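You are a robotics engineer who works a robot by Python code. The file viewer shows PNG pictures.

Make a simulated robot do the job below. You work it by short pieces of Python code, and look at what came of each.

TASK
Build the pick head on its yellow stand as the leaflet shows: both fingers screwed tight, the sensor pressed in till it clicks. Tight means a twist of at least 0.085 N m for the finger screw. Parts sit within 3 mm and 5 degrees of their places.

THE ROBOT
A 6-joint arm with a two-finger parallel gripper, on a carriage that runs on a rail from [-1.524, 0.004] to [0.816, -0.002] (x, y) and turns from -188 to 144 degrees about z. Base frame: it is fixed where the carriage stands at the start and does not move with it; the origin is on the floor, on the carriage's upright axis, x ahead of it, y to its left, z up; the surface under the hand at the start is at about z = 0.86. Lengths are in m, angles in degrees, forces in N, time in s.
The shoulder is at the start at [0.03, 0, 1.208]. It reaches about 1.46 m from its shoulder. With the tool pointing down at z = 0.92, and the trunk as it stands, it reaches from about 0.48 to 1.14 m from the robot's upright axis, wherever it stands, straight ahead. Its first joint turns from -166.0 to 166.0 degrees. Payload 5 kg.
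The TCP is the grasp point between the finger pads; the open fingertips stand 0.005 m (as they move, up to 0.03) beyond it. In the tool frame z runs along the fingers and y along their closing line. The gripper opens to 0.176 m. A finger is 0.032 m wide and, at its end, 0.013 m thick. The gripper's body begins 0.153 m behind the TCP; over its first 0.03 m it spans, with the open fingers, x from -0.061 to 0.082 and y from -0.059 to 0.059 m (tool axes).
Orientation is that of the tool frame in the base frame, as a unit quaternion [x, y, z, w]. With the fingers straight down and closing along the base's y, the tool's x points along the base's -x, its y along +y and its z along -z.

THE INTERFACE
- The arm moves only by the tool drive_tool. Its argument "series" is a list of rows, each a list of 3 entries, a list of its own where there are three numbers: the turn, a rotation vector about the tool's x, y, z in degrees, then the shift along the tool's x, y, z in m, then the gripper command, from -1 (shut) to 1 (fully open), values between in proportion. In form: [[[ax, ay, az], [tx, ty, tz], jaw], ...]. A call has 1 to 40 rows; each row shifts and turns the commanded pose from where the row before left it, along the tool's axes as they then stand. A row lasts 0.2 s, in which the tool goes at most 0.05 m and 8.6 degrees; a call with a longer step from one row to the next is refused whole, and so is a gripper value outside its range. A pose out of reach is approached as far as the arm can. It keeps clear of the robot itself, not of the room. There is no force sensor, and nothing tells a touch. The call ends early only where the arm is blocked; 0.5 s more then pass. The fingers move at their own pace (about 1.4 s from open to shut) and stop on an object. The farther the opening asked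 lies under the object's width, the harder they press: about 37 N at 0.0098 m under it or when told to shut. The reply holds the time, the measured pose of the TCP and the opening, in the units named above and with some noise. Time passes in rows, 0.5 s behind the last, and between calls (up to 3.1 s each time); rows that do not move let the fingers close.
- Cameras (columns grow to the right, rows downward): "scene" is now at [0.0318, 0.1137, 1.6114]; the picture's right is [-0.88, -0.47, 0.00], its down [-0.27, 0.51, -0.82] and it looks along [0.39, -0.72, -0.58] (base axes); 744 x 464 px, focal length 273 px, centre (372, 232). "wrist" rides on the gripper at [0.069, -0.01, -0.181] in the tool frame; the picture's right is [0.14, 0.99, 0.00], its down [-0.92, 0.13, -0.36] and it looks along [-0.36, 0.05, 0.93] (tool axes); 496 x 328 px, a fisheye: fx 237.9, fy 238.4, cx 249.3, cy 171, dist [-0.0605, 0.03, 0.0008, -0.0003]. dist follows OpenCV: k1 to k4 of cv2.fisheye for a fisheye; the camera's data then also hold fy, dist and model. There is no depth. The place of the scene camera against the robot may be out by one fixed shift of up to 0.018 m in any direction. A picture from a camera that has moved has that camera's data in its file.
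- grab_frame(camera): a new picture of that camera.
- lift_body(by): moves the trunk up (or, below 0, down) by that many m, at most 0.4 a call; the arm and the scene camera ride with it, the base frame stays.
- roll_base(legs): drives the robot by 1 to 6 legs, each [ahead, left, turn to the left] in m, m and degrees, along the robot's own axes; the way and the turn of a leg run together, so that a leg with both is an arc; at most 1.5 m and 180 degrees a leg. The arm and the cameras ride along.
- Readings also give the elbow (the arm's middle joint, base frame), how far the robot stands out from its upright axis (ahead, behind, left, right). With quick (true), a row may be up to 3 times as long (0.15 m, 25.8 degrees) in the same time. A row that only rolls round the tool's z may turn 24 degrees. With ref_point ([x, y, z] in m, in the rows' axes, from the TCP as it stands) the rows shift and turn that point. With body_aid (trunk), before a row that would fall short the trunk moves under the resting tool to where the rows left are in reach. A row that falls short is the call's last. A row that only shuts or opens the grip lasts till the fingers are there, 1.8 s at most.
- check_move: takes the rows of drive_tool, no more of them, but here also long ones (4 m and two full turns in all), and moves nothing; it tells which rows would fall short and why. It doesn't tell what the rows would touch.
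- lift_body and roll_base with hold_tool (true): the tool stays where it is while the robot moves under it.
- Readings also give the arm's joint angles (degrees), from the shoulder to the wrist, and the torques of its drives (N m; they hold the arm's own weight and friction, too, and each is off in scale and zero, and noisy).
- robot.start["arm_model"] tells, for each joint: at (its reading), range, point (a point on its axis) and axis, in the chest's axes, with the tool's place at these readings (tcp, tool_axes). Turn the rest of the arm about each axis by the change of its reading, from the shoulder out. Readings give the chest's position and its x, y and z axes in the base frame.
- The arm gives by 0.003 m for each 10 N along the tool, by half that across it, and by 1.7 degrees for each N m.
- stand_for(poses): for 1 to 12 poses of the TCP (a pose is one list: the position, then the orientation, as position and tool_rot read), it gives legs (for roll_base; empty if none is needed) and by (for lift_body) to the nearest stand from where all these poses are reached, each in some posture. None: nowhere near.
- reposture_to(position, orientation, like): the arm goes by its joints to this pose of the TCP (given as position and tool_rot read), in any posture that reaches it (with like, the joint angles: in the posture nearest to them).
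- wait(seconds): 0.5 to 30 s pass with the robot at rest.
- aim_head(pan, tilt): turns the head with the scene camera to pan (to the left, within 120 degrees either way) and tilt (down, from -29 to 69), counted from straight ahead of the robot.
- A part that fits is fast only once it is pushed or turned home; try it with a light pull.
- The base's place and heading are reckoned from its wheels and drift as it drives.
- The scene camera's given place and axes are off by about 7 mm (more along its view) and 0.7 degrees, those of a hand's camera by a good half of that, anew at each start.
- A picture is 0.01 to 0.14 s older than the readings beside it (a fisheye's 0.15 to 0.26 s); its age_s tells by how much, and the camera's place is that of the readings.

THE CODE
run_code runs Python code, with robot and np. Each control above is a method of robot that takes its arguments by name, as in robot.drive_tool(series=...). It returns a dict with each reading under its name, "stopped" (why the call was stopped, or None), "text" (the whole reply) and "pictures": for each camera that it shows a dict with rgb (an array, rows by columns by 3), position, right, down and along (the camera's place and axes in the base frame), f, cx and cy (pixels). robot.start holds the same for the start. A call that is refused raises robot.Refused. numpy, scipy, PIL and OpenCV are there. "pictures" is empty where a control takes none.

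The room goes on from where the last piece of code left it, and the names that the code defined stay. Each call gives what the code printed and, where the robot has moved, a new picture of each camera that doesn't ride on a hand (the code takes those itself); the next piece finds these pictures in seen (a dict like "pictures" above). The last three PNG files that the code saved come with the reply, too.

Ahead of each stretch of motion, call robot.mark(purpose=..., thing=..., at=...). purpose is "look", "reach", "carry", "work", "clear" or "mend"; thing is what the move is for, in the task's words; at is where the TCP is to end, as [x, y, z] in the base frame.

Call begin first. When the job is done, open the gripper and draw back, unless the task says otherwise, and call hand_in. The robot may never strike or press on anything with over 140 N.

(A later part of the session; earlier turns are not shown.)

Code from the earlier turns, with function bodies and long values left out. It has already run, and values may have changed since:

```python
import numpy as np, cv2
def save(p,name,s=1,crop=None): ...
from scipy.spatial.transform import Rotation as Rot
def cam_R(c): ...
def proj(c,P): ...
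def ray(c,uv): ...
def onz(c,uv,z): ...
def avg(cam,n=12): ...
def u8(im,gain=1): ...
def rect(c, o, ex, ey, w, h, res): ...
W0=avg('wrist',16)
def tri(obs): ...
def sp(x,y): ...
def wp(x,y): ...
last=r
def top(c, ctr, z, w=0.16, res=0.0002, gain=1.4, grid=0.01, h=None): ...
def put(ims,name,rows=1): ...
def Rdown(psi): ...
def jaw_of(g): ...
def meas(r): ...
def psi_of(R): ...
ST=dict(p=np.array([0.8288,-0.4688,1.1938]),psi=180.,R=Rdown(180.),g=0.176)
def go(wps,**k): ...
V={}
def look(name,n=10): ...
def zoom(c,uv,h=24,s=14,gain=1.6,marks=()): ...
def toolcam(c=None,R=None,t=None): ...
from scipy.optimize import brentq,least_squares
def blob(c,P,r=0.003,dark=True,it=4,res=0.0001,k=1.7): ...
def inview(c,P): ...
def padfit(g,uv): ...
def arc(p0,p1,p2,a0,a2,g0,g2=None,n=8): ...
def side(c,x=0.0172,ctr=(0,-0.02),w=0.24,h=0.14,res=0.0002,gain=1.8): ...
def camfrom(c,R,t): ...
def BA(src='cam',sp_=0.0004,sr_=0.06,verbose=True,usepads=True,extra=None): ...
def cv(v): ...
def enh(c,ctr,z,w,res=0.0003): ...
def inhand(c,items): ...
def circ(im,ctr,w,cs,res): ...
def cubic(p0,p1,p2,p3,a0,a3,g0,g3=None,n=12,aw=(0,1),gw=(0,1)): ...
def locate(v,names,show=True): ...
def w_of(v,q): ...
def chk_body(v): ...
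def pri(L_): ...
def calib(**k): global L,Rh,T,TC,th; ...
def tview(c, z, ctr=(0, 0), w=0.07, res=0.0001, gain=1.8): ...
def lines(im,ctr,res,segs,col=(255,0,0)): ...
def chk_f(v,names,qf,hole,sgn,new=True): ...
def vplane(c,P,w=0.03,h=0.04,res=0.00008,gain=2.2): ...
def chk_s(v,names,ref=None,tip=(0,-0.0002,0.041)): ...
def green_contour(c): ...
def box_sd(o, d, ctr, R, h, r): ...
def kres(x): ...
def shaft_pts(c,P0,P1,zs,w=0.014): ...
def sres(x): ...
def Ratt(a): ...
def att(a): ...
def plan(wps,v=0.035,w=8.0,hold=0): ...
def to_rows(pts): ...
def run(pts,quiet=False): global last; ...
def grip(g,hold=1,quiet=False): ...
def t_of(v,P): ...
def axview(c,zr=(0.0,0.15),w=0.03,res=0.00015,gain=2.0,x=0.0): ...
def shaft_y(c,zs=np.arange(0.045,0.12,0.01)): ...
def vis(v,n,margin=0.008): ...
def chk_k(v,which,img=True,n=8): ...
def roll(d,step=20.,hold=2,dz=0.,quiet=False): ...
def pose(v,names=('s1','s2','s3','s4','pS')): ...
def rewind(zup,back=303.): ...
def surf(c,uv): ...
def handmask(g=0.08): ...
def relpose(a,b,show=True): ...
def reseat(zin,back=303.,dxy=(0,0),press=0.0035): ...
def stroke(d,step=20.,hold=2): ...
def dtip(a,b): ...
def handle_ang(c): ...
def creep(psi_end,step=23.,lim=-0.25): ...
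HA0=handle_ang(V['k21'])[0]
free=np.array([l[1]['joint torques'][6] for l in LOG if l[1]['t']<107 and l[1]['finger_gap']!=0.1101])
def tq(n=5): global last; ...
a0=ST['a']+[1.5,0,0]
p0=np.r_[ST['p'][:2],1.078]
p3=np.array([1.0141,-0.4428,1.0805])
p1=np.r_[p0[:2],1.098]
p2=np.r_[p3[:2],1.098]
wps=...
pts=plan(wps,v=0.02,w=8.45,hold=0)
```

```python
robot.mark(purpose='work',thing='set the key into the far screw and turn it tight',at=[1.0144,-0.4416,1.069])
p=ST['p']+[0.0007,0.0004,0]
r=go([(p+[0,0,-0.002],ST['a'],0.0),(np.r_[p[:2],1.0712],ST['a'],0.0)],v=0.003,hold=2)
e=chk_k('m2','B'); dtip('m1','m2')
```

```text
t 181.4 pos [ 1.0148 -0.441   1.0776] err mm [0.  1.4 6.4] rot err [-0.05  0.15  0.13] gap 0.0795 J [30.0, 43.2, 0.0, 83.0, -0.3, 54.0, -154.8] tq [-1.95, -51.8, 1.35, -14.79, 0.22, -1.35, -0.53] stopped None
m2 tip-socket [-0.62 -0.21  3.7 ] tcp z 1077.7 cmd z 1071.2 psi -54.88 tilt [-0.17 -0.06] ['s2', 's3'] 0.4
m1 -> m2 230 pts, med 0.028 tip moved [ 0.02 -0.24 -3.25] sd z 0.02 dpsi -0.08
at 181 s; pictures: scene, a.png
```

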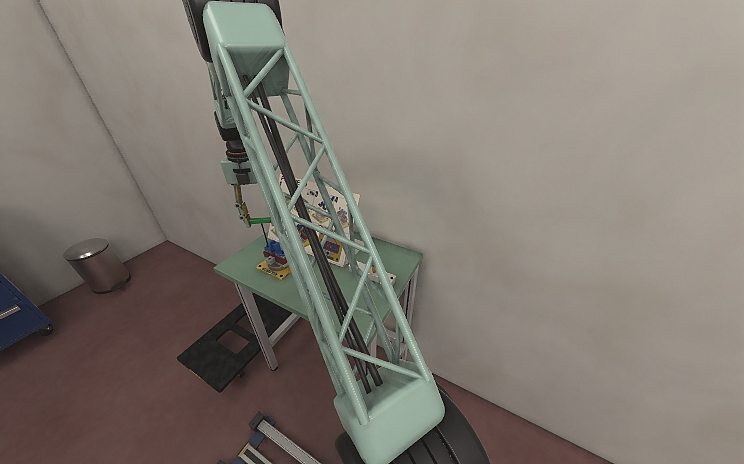

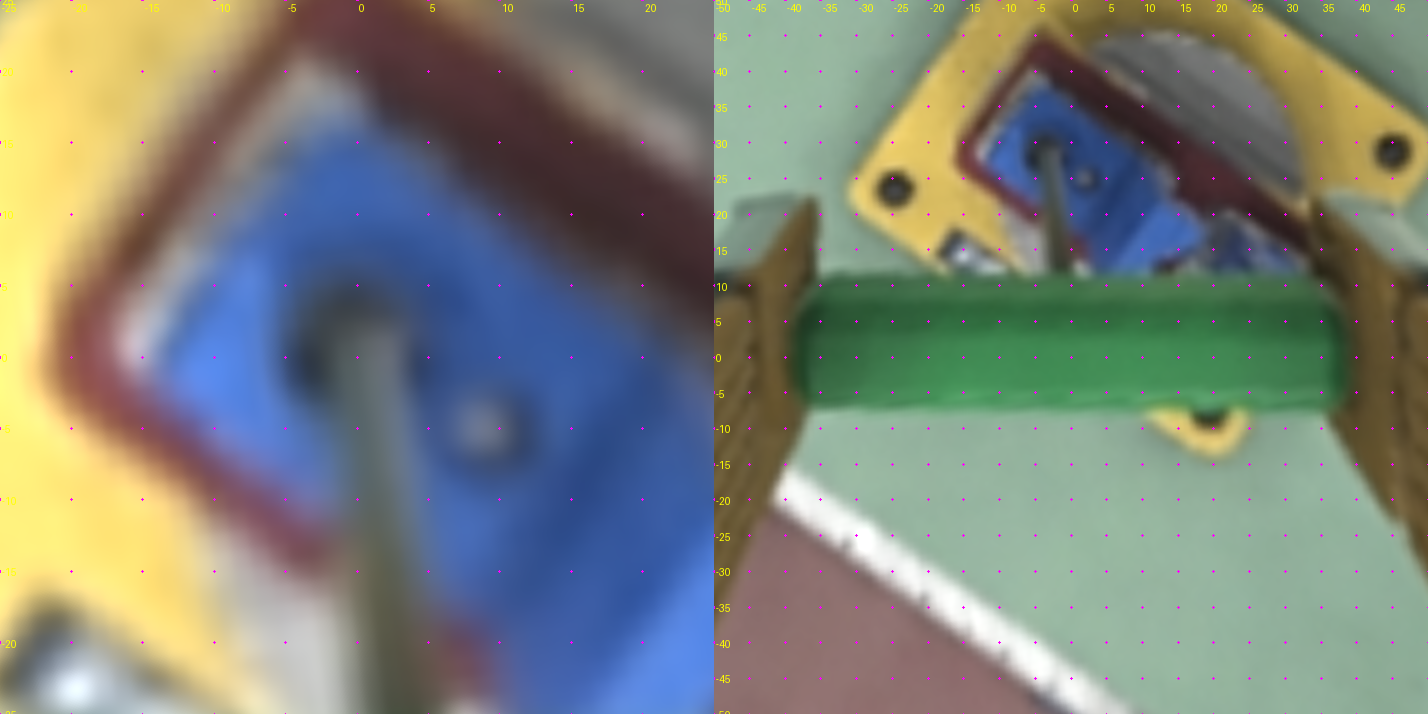

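```python
p=ST['p']+[0.0010,0.0005,0]; a=ST['a'].copy()
zs=[1.0745,1.0770,1.0770,1.0765,1.076,1.0755,1.075,1.0745,1.074,1.0735,1.073]
pts=[(np.r_[p[:2],z],a+[-7*i,0,0],0.0) for i,z in enumerate(zs)]
r=run(pts+[pts[-1]]*2)
e=chk_k('m3','B')
```

```text
t 184.1 pos [ 1.0168 -0.4413  1.0783] err mm [1.  0.6 5.3] rot err [-0.31  0.35  0.28] gap 0.0795 J [29.8, 43.3, 0.0, 82.8, -0.5, 54.1, -84.6] tq [-2.6, -53.95, 3.07, -14.3, 1.24, -1.24, -0.63] stopped None
m3 tip-socket [2.57 0.37 3.59] tcp z 1077.59 cmd z 1073.0 psi -124.64 tilt [-0.3  -0.29] ['s1', 's3', 's4'] 5.2
at 184 s; pictures: scene, a.png
```

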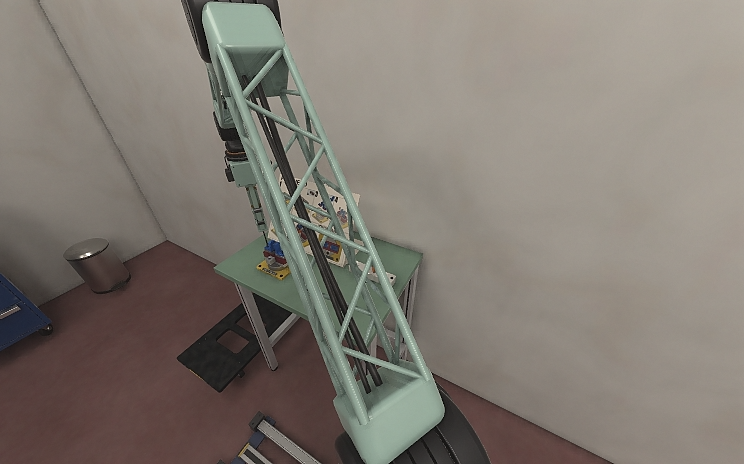

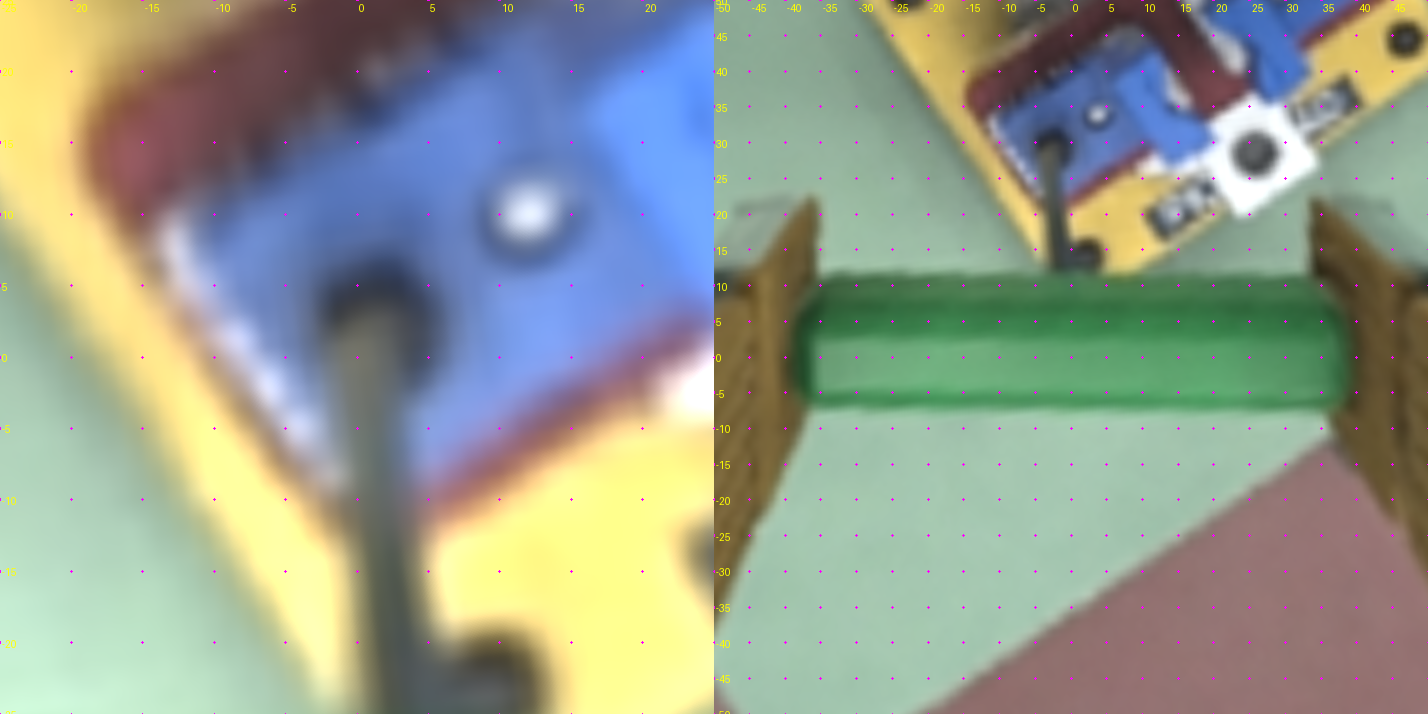

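```python
p=ST['p'].copy(); a=ST['a'].copy(); n=9
pts=[(np.r_[p[0]-0.0016*(i+1)/n,p[1],1.0742],a+[-7.5*(i+1),0,0],0.0) for i in range(n)]
r=run(pts+[pts[-1]]*2)
e=chk_k('m4','B')
```

```text
t 186.4 pos [ 1.0142 -0.4417  1.0737] err mm [ 0.   0.2 -0.5] rot err [-0.47 -0.06  0.33] gap 0.0795 J [29.9, 43.0, 0.0, 83.7, -0.3, 53.1, -17.5] tq [-3.72, -59.1, 3.38, -17.47, 1.63, -0.22, -0.77] stopped None
m4 tip-socket [0.69 1.04 0.19] tcp z 1074.19 cmd z 1074.2 psi 168.22 tilt [ 0.11 -0.38] ['s1', 's2', 's3', 's4', 'pS'] 18.0
at 186 s; pictures: scene, a.png
```

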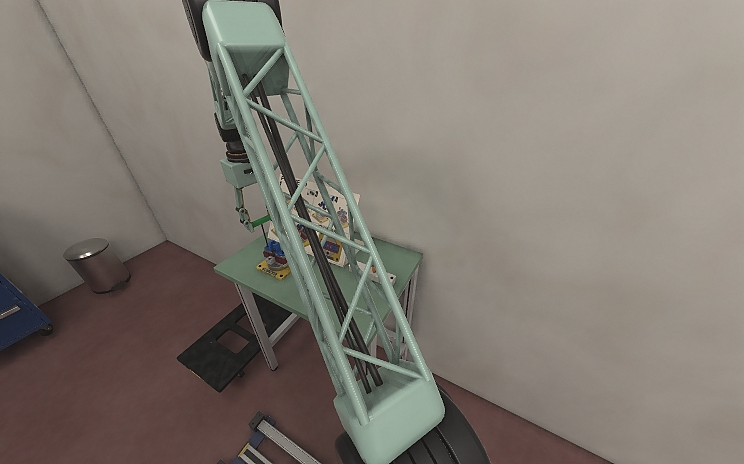

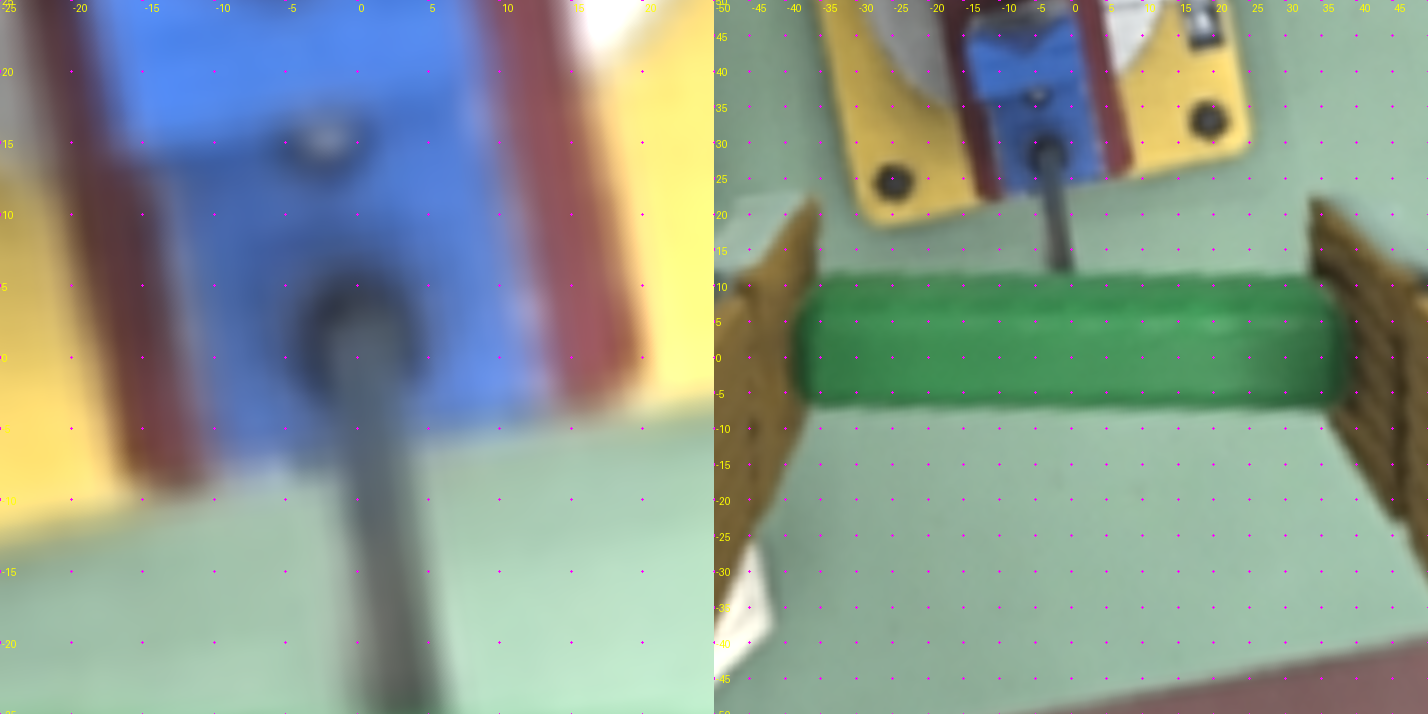

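```python
p=np.r_[ST['p'][:2],1.0702]; a=ST['a'].copy()
pts=[((ST['p']+p)/2,a+[-4,0,0],0.0),(p,a+[-12,0,0],0.0)]
rest=-17-(a[0]-12); n=10; w=np.ones(n); w[0]=0.7; w[-1]=0.5; s=np.cumsum(w)/w.sum()
pts+=[(p,a+[-12+rest*x,0,0],0.0) for x in s]
r=run(pts+[pts[-1]]*2)
e=chk_k('m5','B')
for a_ in ('k12','k23'): relpose(a_,'m5')
```

```text
t 189.6 pos [ 1.0153 -0.4404  1.0711] err mm [1.1 1.5 0.9] rot err [-0.1   0.13  0.45] gap 0.0795 J [30.0, 43.3, 0.0, 83.4, -0.2, 53.5, 166.7] tq [-1.4, -57.3, 2.65, -16.6, 0.2, -1.75, -0.33] stopped None
m5 tip-socket [-0.98  1.51 -1.35] tcp z 1072.65 cmd z 1070.2 psi -16.5 tilt [-0.19 -0.06] ['s1', 's2', 's3'] 6.7
k12 -> m5 287 pts, med 0.308 tip moved [79.34 -0.27 -0.15] sd z 0.4 dpsi 0.34
k23 -> m5 280 pts, med 0.312 tip moved [80.39 -0.59  3.26] sd z 0.48 dpsi -0.43
at 190 s; pictures: scene, a.png
```

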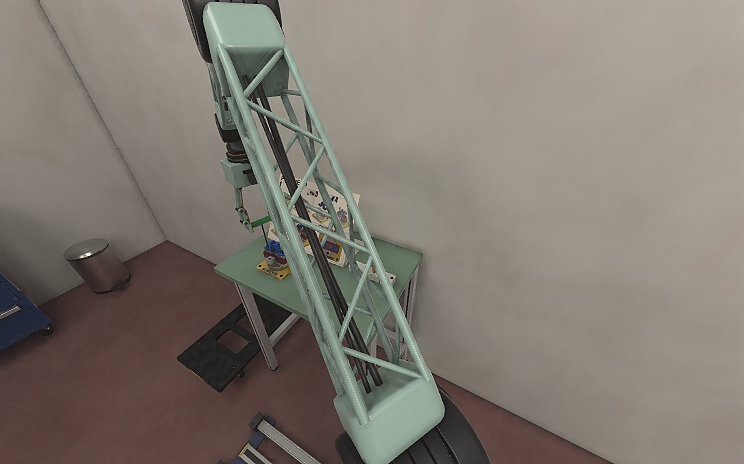

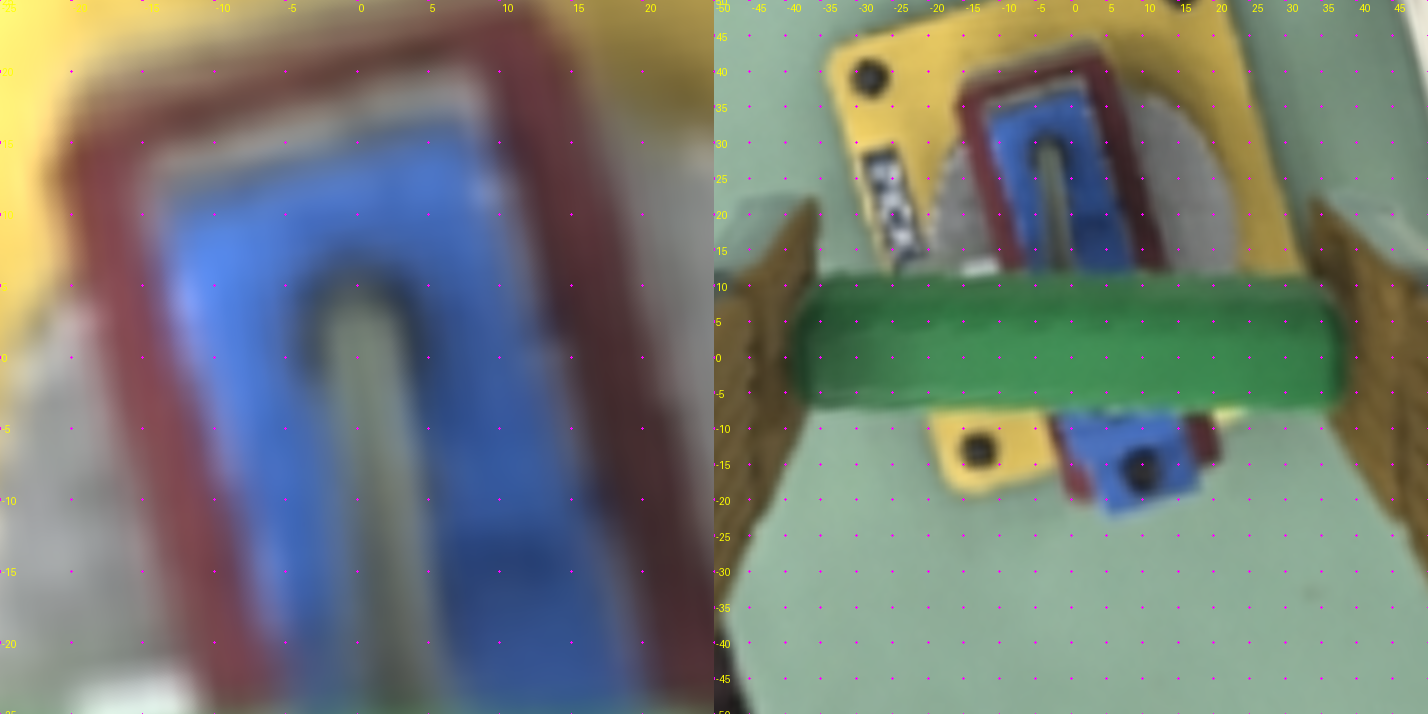

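```python
r=reseat(1.0730,dxy=(0.0004,-0.0002))
e=chk_k('m6','B')
```

```text
t 195.2 pos [ 1.0151 -0.4403  1.0716] err mm [0.5 1.8 2.1] rot err [0.07 0.09 0.1 ] gap 0.0795 J [30.0, 43.3, 0.0, 83.3, 0.1, 53.4, -136.1] tq [-2.39, -56.09, 1.88, -14.95, 0.46, -0.93, -0.66] stopped None
m6 tip-socket [ 0.2   0.94 -1.75] tcp z 1072.25 cmd z 1069.5 psi -73.87 tilt [-0.09  0.06] ['s2', 's3', 's4'] 1.5
at 195 s; pictures: scene, a.png
```

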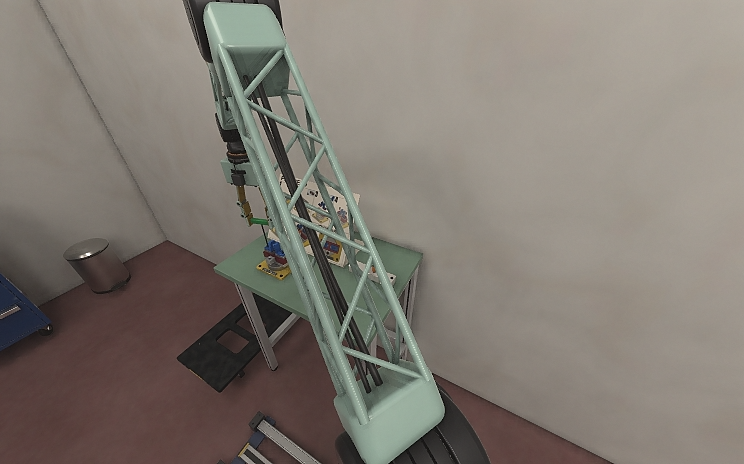

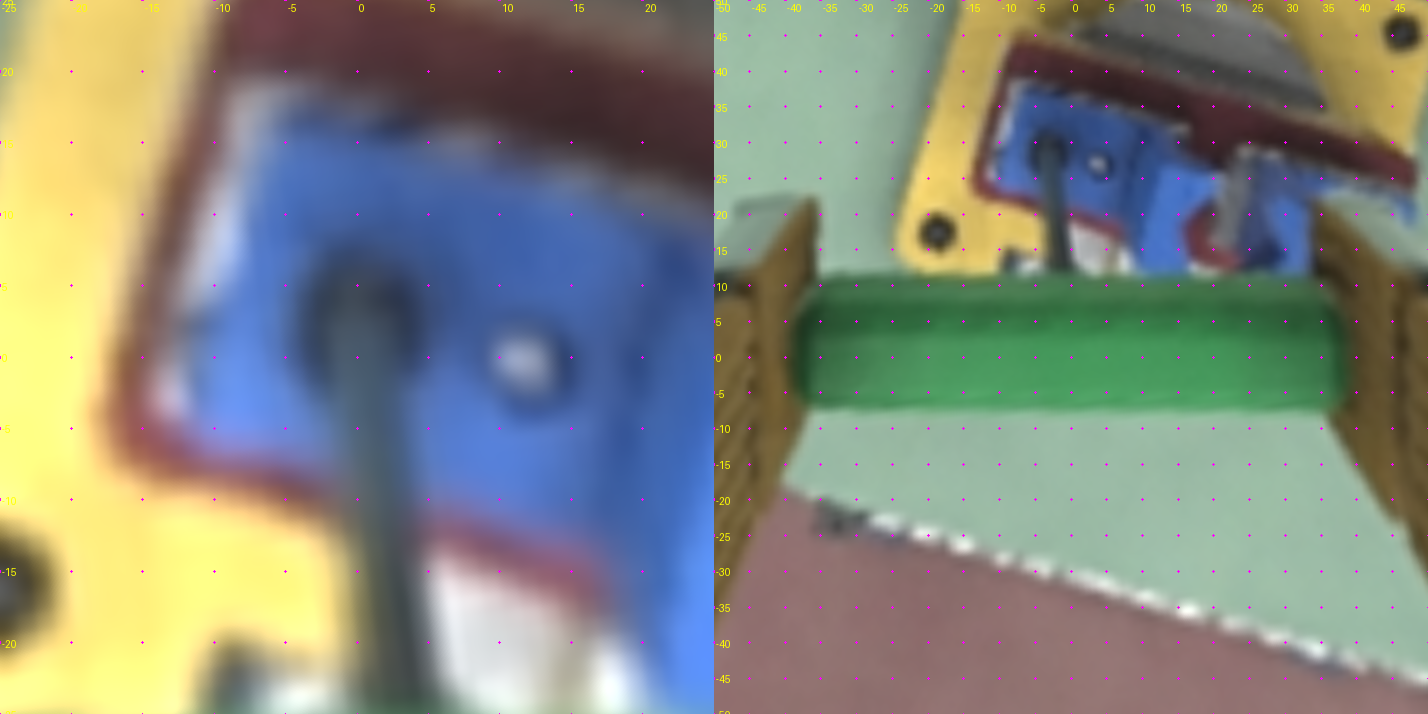

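```python
r=stroke(-303)
e=chk_k('m7','B'); dz=dtip('m5','m7')
if r['stopped'] is None and -0.0011<dz<-0.0006 and r['joint torques'][6]<-0.2:
    r=reseat(1.0717,dxy=(0.0,0.0))
    e=chk_k('m8','B'); dtip('m6','m8')
```

```text
t 199.5 pos [ 1.0146 -0.4411  1.0737] err mm [0.  1.  4.2] rot err [-0.24 -0.08  0.45] gap 0.0795 J [30.0, 43.2, 0.0, 83.6, -0.2, 53.1, 166.8] tq [-2.1, -56.7, 2.33, -17.91, 0.73, -0.95, -0.65] stopped None
m7 tip-socket [-0.59  0.38 -0.57] tcp z 1073.43 cmd z 1069.5 psi -16.51 tilt [ 0.05 -0.22] ['s1', 's2', 's3'] 2.5
m5 -> m7 216 pts, med 0.035 tip moved [ 0.24 -0.65 -0.9 ] sd z 0.03 dpsi 0.01
t 205.2 pos [ 1.0145 -0.4407  1.0737] err mm [-0.1  1.4  5.5] rot err [-0.28 -0.37  0.51] gap 0.0795 J [29.9, 43.0, 0.0, 84.0, -0.2, 52.5, -136.2] tq [-1.92, -54.85, 3.26, -14.87, 0.18, -0.45, -0.39] stopped None
m8 tip-socket [-0.35  0.9  -0.59] tcp z 1073.4 cmd z 1068.2 psi -73.48 tilt [ 0.35 -0.25] ['s3', 's4'] 2.1
m6 -> m8 190 pts, med 0.033 tip moved [-0.02 -0.11 -0.79] sd z 0.03 dpsi 0.39
at 205 s; pictures: scene, a.png
```

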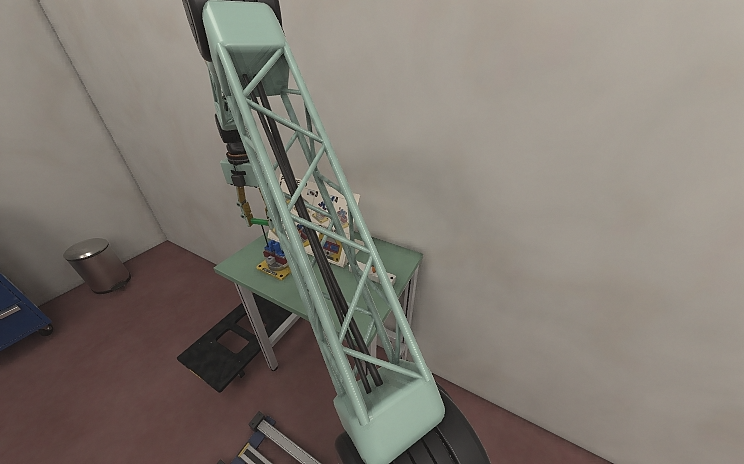

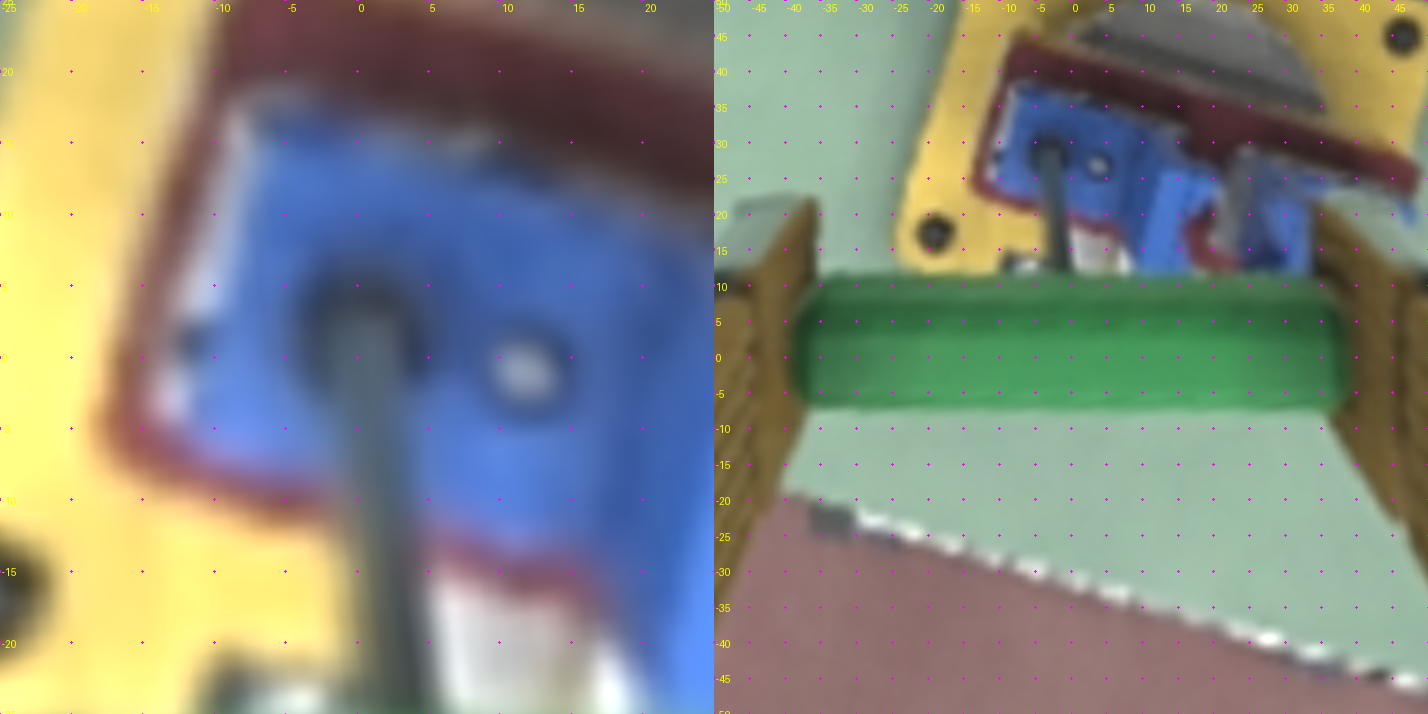

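```python
r=stroke(-123)
e=chk_k('m9','B',img=False,n=16)
r=stroke(-180)
e=chk_k('m10','B'); dz=dtip('m7','m10')
def bolt_z(v,names=('s1','s2','s3','s4')):
    c=V[v]; ob={}
    for n in names:
        ob[n]=blob(cv(v),L[n],0.0045,it=8)[0]
    R0,t0=T[v][0],T[v][1]
    def f(x):
        R=Rot.from_rotvec(x[:3]*1e-3).as_matrix()@R0; t=t0+x[3:]*1e-3
        cc=camfrom(W0,R@Rh,t+R@th)
        return np.r_[np.concatenate([(proj(cc,LB[n])-uv)/0.05 for n,uv in ob.items()]),x[:3]/3.]
    s=least_squares(f,np.zeros(6)); return round((t0[2]*1e3+s.x[5]),2),round(s.cost,1)
c0=np.mean([L[n] for n in ('s1','s2','s3','s4')],0); Rz=Rot.from_rotvec([0,0,-0.17],degrees=True).as_matrix()
LB={n:c0+Rz@np.array([sx*0.058,sy*0.048,0]) for n,sx,sy in (('s1',-1,1),('s2',1,1),('s3',1,-1),('s4',-1,-1))}
for v in ('k12','k16','k18','k20','k23','m4','m9'): print(v,bolt_z(v))
```

```text
t 207.2 pos [ 1.0147 -0.4414  1.0733] err mm [0.1 0.7 5.1] rot err [-0.39 -0.29  0.56] gap 0.0795 J [29.9, 43.1, 0.0, 84.0, -0.3, 52.5, -13.3] tq [-1.5, -57.57, 1.87, -14.03, 1.01, 0.04, -0.45] stopped None
m9 tip-socket [ 0.98  0.12 -1.47] tcp z 1072.53 cmd z 1068.2 psi 163.64 tilt [ 0.34 -0.36] ['s1', 's2', 's3', 's4', 'pS'] 5.1
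t 210.2 pos [ 1.0153 -0.4418  1.071 ] err mm [0.7 0.3 2.8] rot err [0.02 0.11 0.2 ] gap 0.0795 J [30.0, 43.3, 0.0, 83.4, 0.0, 53.3, 166.8] tq [-1.66, -55.78, 2.21, -16.89, 0.7, -0.8, -0.41] stopped None
m10 tip-socket [ 0.02  0.18 -2.94] tcp z 1071.06 cmd z 1068.2 psi -16.76 tilt [-0.13  0.04] ['s1', 's2', 's3'] 1.3
m7 -> m10 223 pts, med 0.028 tip moved [ 0.21 -0.01 -0.9 ] sd z 0.02 dpsi -0.3
k12 (np.float64(1073.31), np.float64(1.8))
k16 (np.float64(1073.03), np.float64(0.9))
k18 (np.float64(1072.0), np.float64(0.9))
k20 (np.float64(1070.95), np.float64(1.5))
k23 (np.float64(1070.56), np.float64(4.2))
m4 (np.float64(1075.33), np.float64(1.8))
m9 (np.float64(1072.38), np.float64(2.8))
at 210 s; pictures: scene, a.png
```

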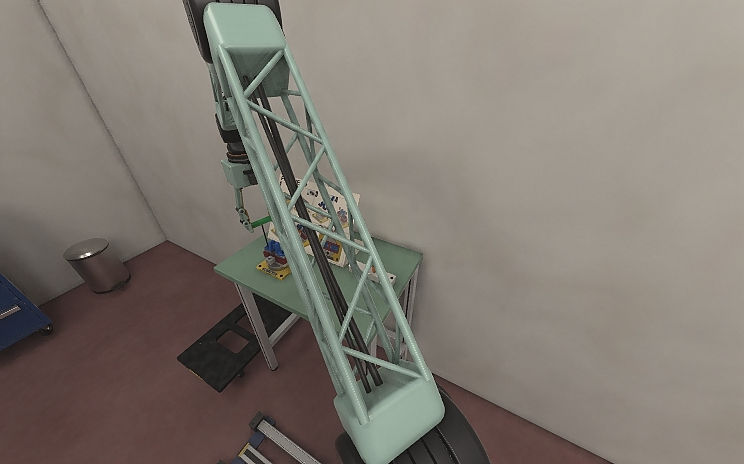

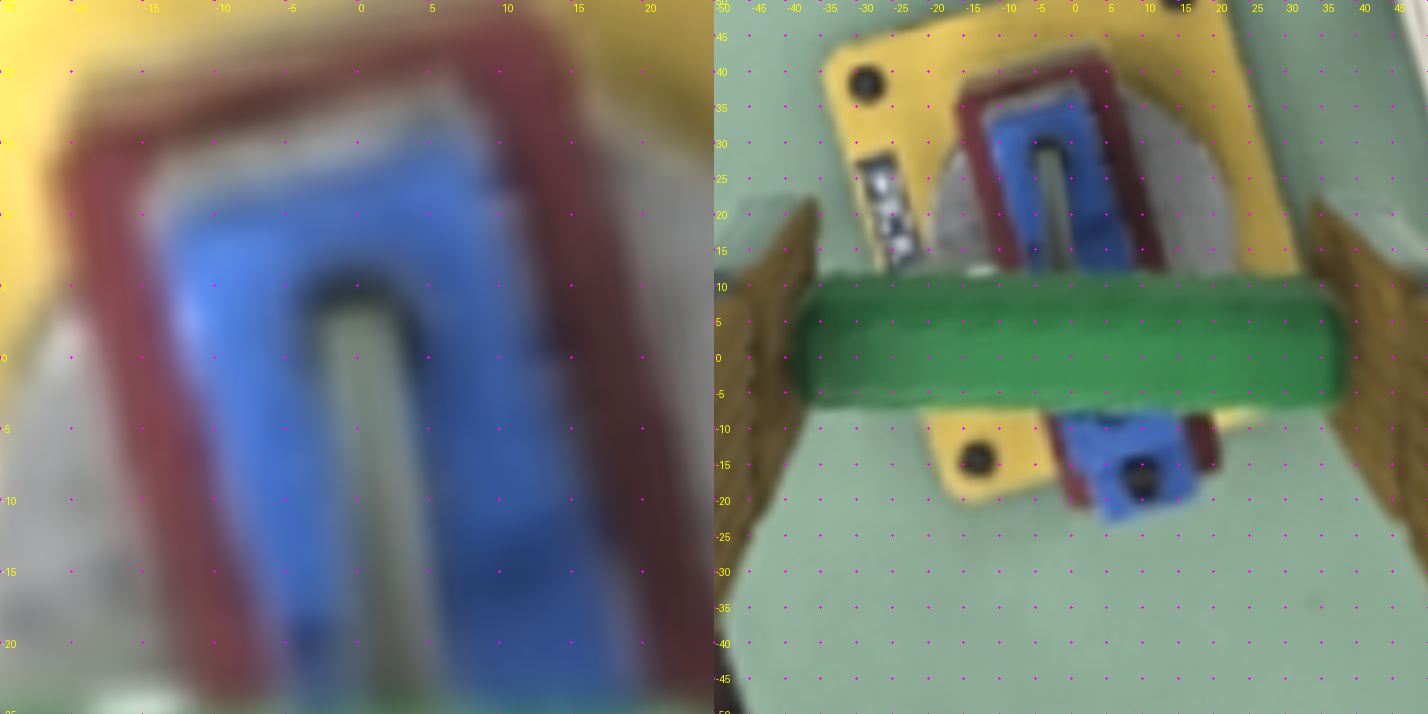

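```python
r=reseat(1.0714)
e=chk_k('m11','B',img=False); dz=dtip('m8','m11')
if r['stopped'] is None and -0.0012<dz<-0.0005:
    r=stroke(-303)
    e=chk_k('m12','B'); dz=dtip('m10','m12')
    if r['stopped'] is None and -0.0011<dz<-0.0006 and r['joint torques'][6]<-0.2:
        r=reseat(1.0706)
        e=chk_k('m13','B'); dtip('m11','m13')
```

```text
t 215.9 pos [ 1.0158 -0.4416  1.071 ] err mm [1.2 0.5 3.1] rot err [-0.25  0.05  0.51] gap 0.0795 J [30.0, 43.3, 0.0, 83.4, -0.1, 53.2, -136.3] tq [-2.0, -58.53, 2.83, -15.61, 0.49, -1.05, -0.5] stopped None
m11 tip-socket [ 0.31  0.85 -2.94] tcp z 1071.06 cmd z 1067.9 psi -73.48 tilt [-0.07 -0.22] ['s3', 's4'] 2.5
m8 -> m11 193 pts, med 0.026 tip moved [ 0.26 -0.12 -0.84] sd z 0.02 dpsi 0.03
t 220.1 pos [ 1.0145 -0.4396  1.0708] err mm [-0.1  2.5  2.9] rot err [-0.26 -0.19  0.45] gap 0.0795 J [29.9, 43.2, 0.0, 84.0, -0.2, 52.5, 166.8] tq [-1.57, -55.11, 2.83, -16.91, 0.88, -0.48, -0.66] stopped None
m12 tip-socket [-0.47  0.73 -2.96] tcp z 1071.04 cmd z 1067.9 psi -16.52 tilt [ 0.16 -0.27] ['s1', 's2', 's3'] 1.5
m10 -> m12 214 pts, med 0.032 tip moved [ 0.15 -0.04 -0.83] sd z 0.02 dpsi 0.16
t 225.8 pos [ 1.014  -0.4414  1.0708] err mm [-0.6  0.7  3.7] rot err [0.  0.  0.1] gap 0.0795 J [30.1, 43.3, 0.0, 83.6, 0.0, 53.0, -136.1] tq [-1.8, -55.71, 1.87, -13.04, 0.16, -0.56, -0.61] stopped None
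m13 tip-socket [ 0.11  0.55 -3.51] tcp z 1070.49 cmd z 1067.1 psi -73.89 tilt [0.03 0.02] ['s3', 's4'] 1.3
m11 -> m13 193 pts, med 0.023 tip moved [-0.16 -0.12 -0.86] sd z 0.02 dpsi -0.43
at 226 s; pictures: scene, a.png
```

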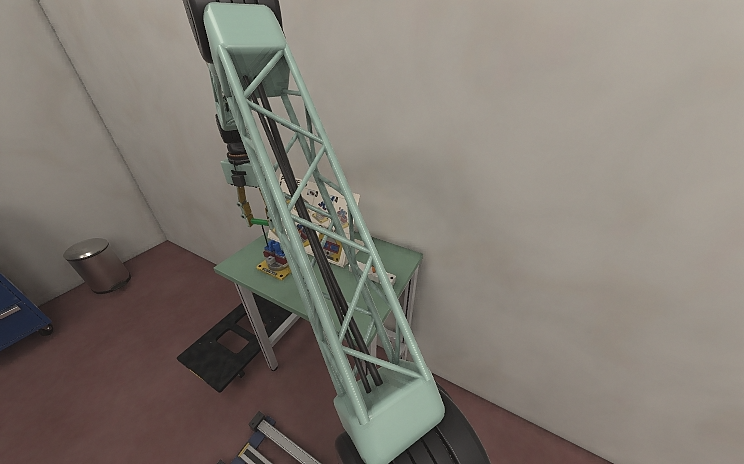

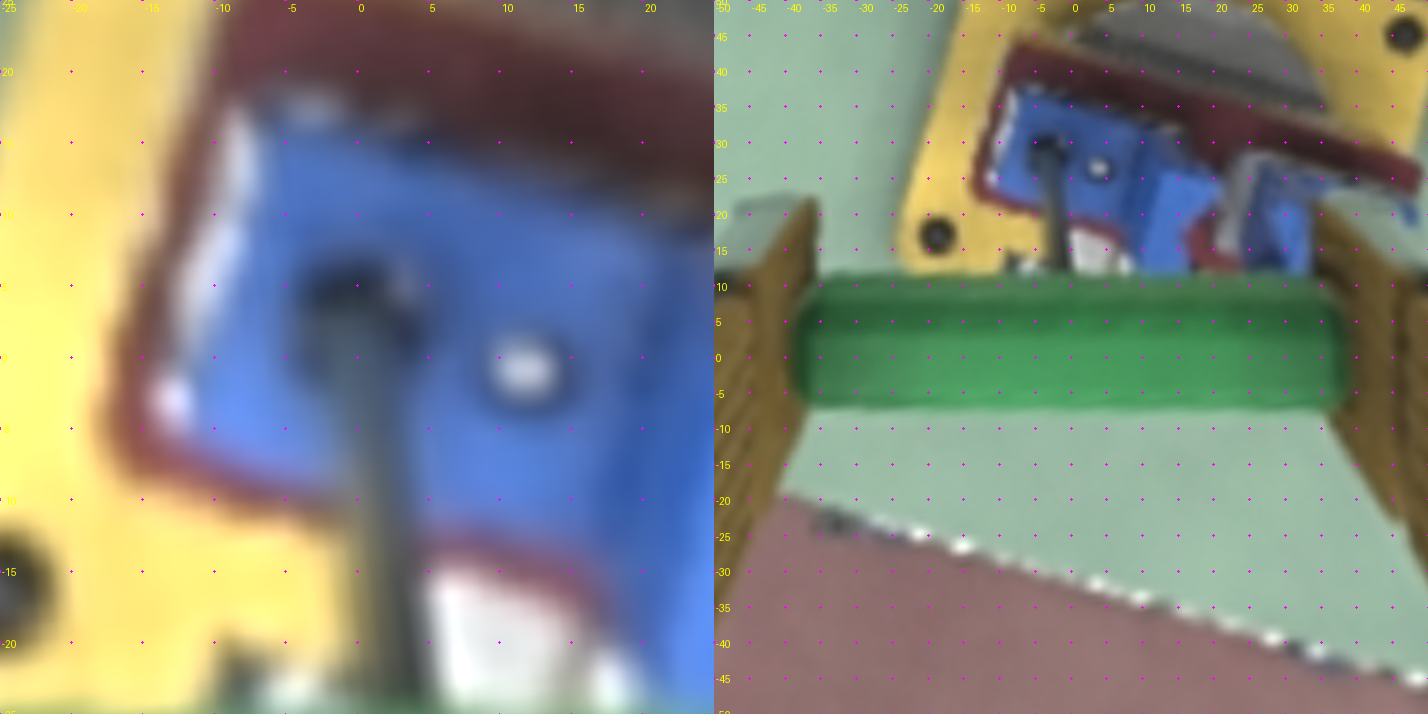

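```python
def creep(psi_end,step=22.):
    while ST['a'][0]-psi_end>1:
        d=min(step,ST['a'][0]-psi_end)
        r=run([(ST['p'],ST['a']+[-d,0,0],0.0)],quiet=True)
        p,R=meas(r); lag=(psi_of(R)-ST['a'][0]+180)%360-180; t7=r['joint torques'][6]-free.mean()
        c=robot.grab_frame(camera='wrist')['pictures']['wrist']; ha=handle_ang(c)
        print('psi',round(ST['a'][0],1),'lag',round(lag,2),'z',p[2],'tq7',round(t7,2),'gap',r['finger_gap'],'handle',ha)
        if r['stopped'] or t7>0.45 or lag>0.95 or (lag>0.75 and t7>0.15) or abs(ha[0]-HA0)>1.5 or abs(r['finger_gap']-0.0795)>0.0006: return True
    return False
r=stroke(-130,hold=0)
hit=r['joint torques'][6]>-0.15 or creep(-20)
print(hit)
tq(4)
e=chk_k('m14','B')
```

```text
t 227.9 pos [ 1.0145 -0.4414  1.0704] err mm [-0.1  0.7  3.3] rot err [-0.15  0.38  0.68] gap 0.0795 J [29.9, 43.5, 0.0, 83.3, -0.5, 53.5, -6.1] tq [-3.95, -58.05, 3.21, -15.68, 1.41, -1.09, -0.63] stopped None
psi 134.0 lag 0.46 z 1.0703 tq7 -0.0 gap 0.0795 handle (-0.13, -6.66)
psi 112.0 lag 0.33 z 1.0711 tq7 -0.02 gap 0.0795 handle (-0.22, -6.68)
psi 90.0 lag 0.32 z 1.071 tq7 0.2 gap 0.0795 handle (-0.29, -6.72)
psi 68.0 lag 0.24 z 1.0709 tq7 -0.02 gap 0.0795 handle (0.03, -6.69)
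psi 46.0 lag 0.52 z 1.0709 tq7 0.14 gap 0.0795 handle (-0.06, -6.75)
psi 24.0 lag 0.49 z 1.069 tq7 0.05 gap 0.0795 handle (-0.31, -6.84)
psi 2.0 lag 0.86 z 1.0698 tq7 0.19 gap 0.0795 handle (-0.53, -6.88)
True
tq7 [-0.6, -0.33, -0.48, -0.5] mean over free 0.08 J7 147.5 rot [1.0, 0.023, -0.001, 0.0]
m14 tip-socket [ 0.31 -0.04 -4.35] tcp z 1069.65 cmd z 1067.1 psi 2.63 tilt [-0.1 -0. ] ['s2', 's3'] 0.3
at 235 s; pictures: scene, a.png
```

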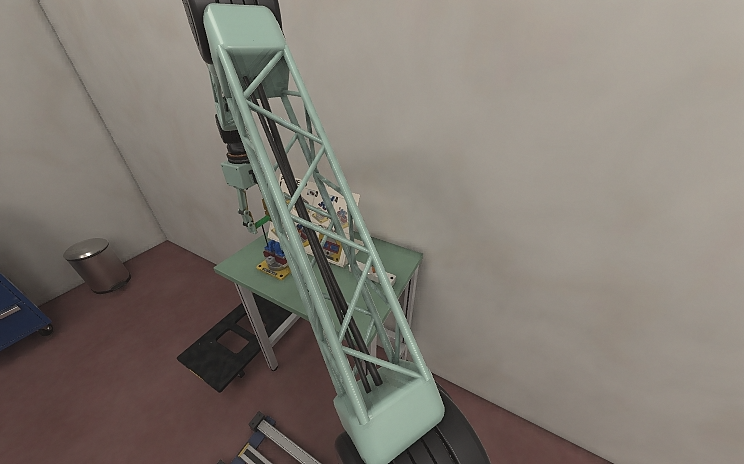

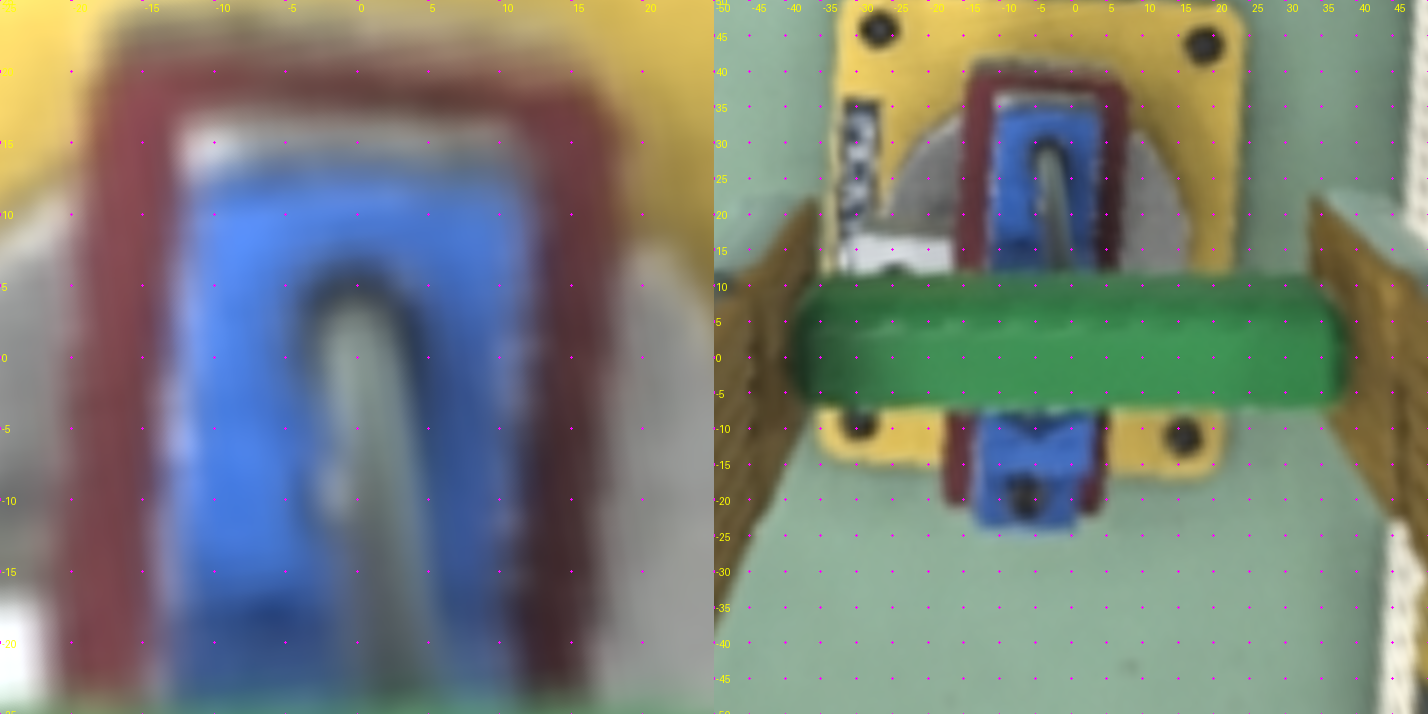

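```python
r=run([(ST['p'],ST['a']+[-4,0,0],0.0),(ST['p'],ST['a']+[-8,0,0],0.0)])
tq(6); print('lag',(psi_of(meas(last)[1])-ST['a'][0]))
e=chk_k('m15','B'); print(handle_ang(V['m15']))
```

```text
t 235.7 pos [ 1.014  -0.4421  1.0698] err mm [-0.6  0.   2.7] rot err [-0.1   0.23  0.96] gap 0.0795 J [30.0, 43.6, 0.0, 83.1, -0.1, 53.6, 155.4] tq [-3.19, -56.34, 1.78, -15.92, 1.14, -1.02, -0.43] stopped None
tq7 [-0.38, -0.41, -0.5, -0.52, -0.26, -0.17] mean over free 0.184 J7 155.5 rot [0.999, -0.047, -0.001, 0.0]
lag 0.61277254646608
m15 tip-socket [ 0.26 -0.3  -4.33] tcp z 1069.67 cmd z 1067.1 psi -5.39 tilt [-0.09  0.03] ['s2', 's3'] 1.3
(-0.18, -6.9)
at 239 s; pictures: scene, a.png
```

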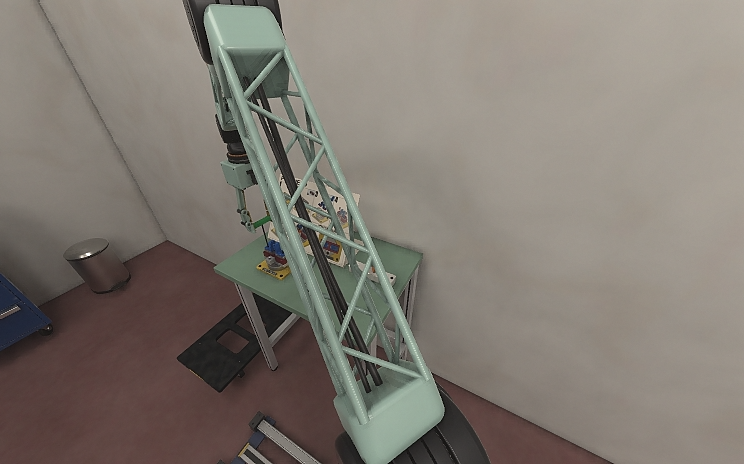

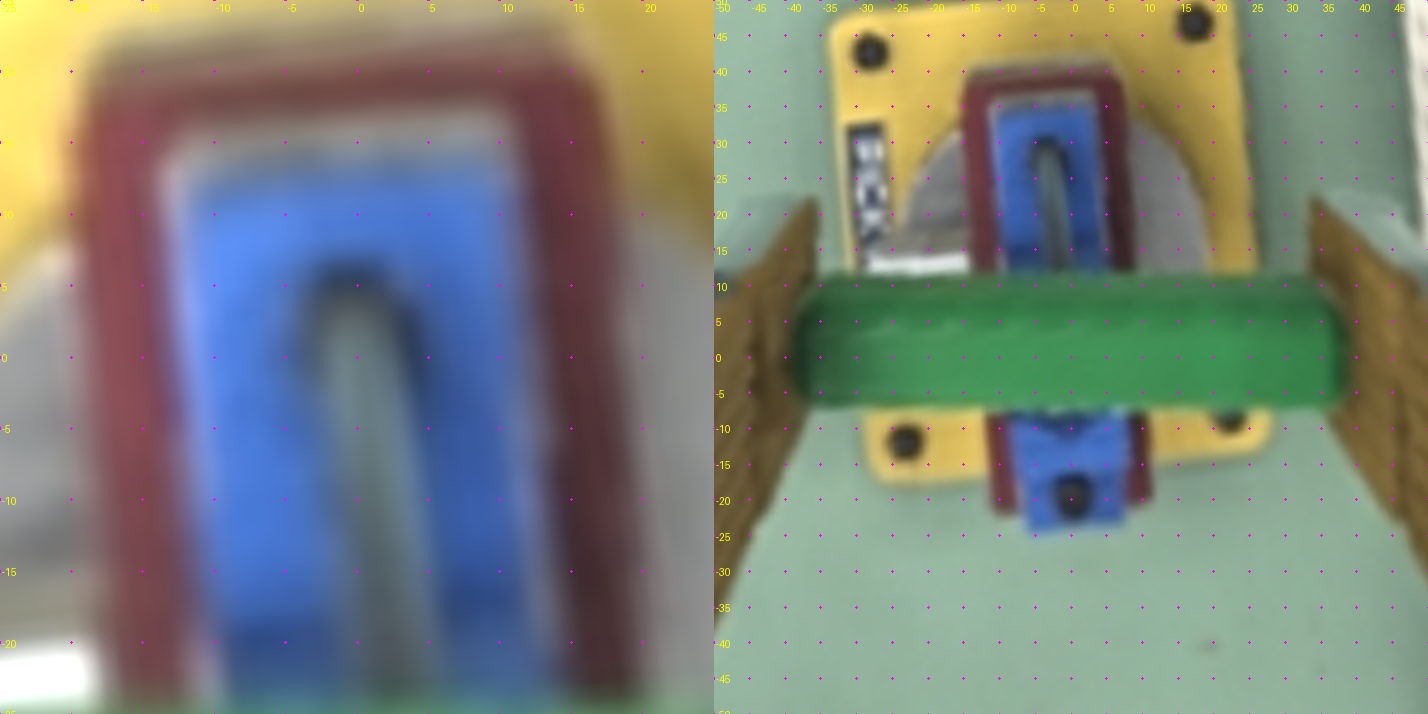

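```python
r=run([(ST['p'],ST['a']+[-3,0,0],0.0),(ST['p'],ST['a']+[-6,0,0],0.0)])
tq(7); print('lag',(psi_of(meas(last)[1])-ST['a'][0]))
e=chk_k('m16','B'); print(handle_ang(V['m16'])); dtip('m12','m16')
```

```text
t 239.5 pos [ 1.0135 -0.4418  1.0698] err mm [-1.1  0.3  2.7] rot err [-0.1   0.13  1.22] gap 0.0795 J [30.0, 43.5, 0.0, 83.4, -0.1, 53.2, 161.0] tq [-2.68, -56.61, 1.15, -16.94, 1.46, -1.24, -0.3] stopped None
tq7 [-0.5, -0.66, -0.36, -0.08, -0.29, -0.36, -0.3] mean over free 0.193 J7 161.3 rot [0.995, -0.096, -0.001, 0.001]
lag 0.9779335267888793
m16 tip-socket [ 0.28 -0.29 -4.25] tcp z 1069.75 cmd z 1067.1 psi -11.03 tilt [-0.09 -0.09] ['s2', 's3'] 1.5
(-0.05, -6.9)
m12 -> m16 227 pts, med 0.127 tip moved [ 0.29 -0.36 -1.  ] sd z 0.17 dpsi 5.55
at 243 s; pictures: scene, a.png
```

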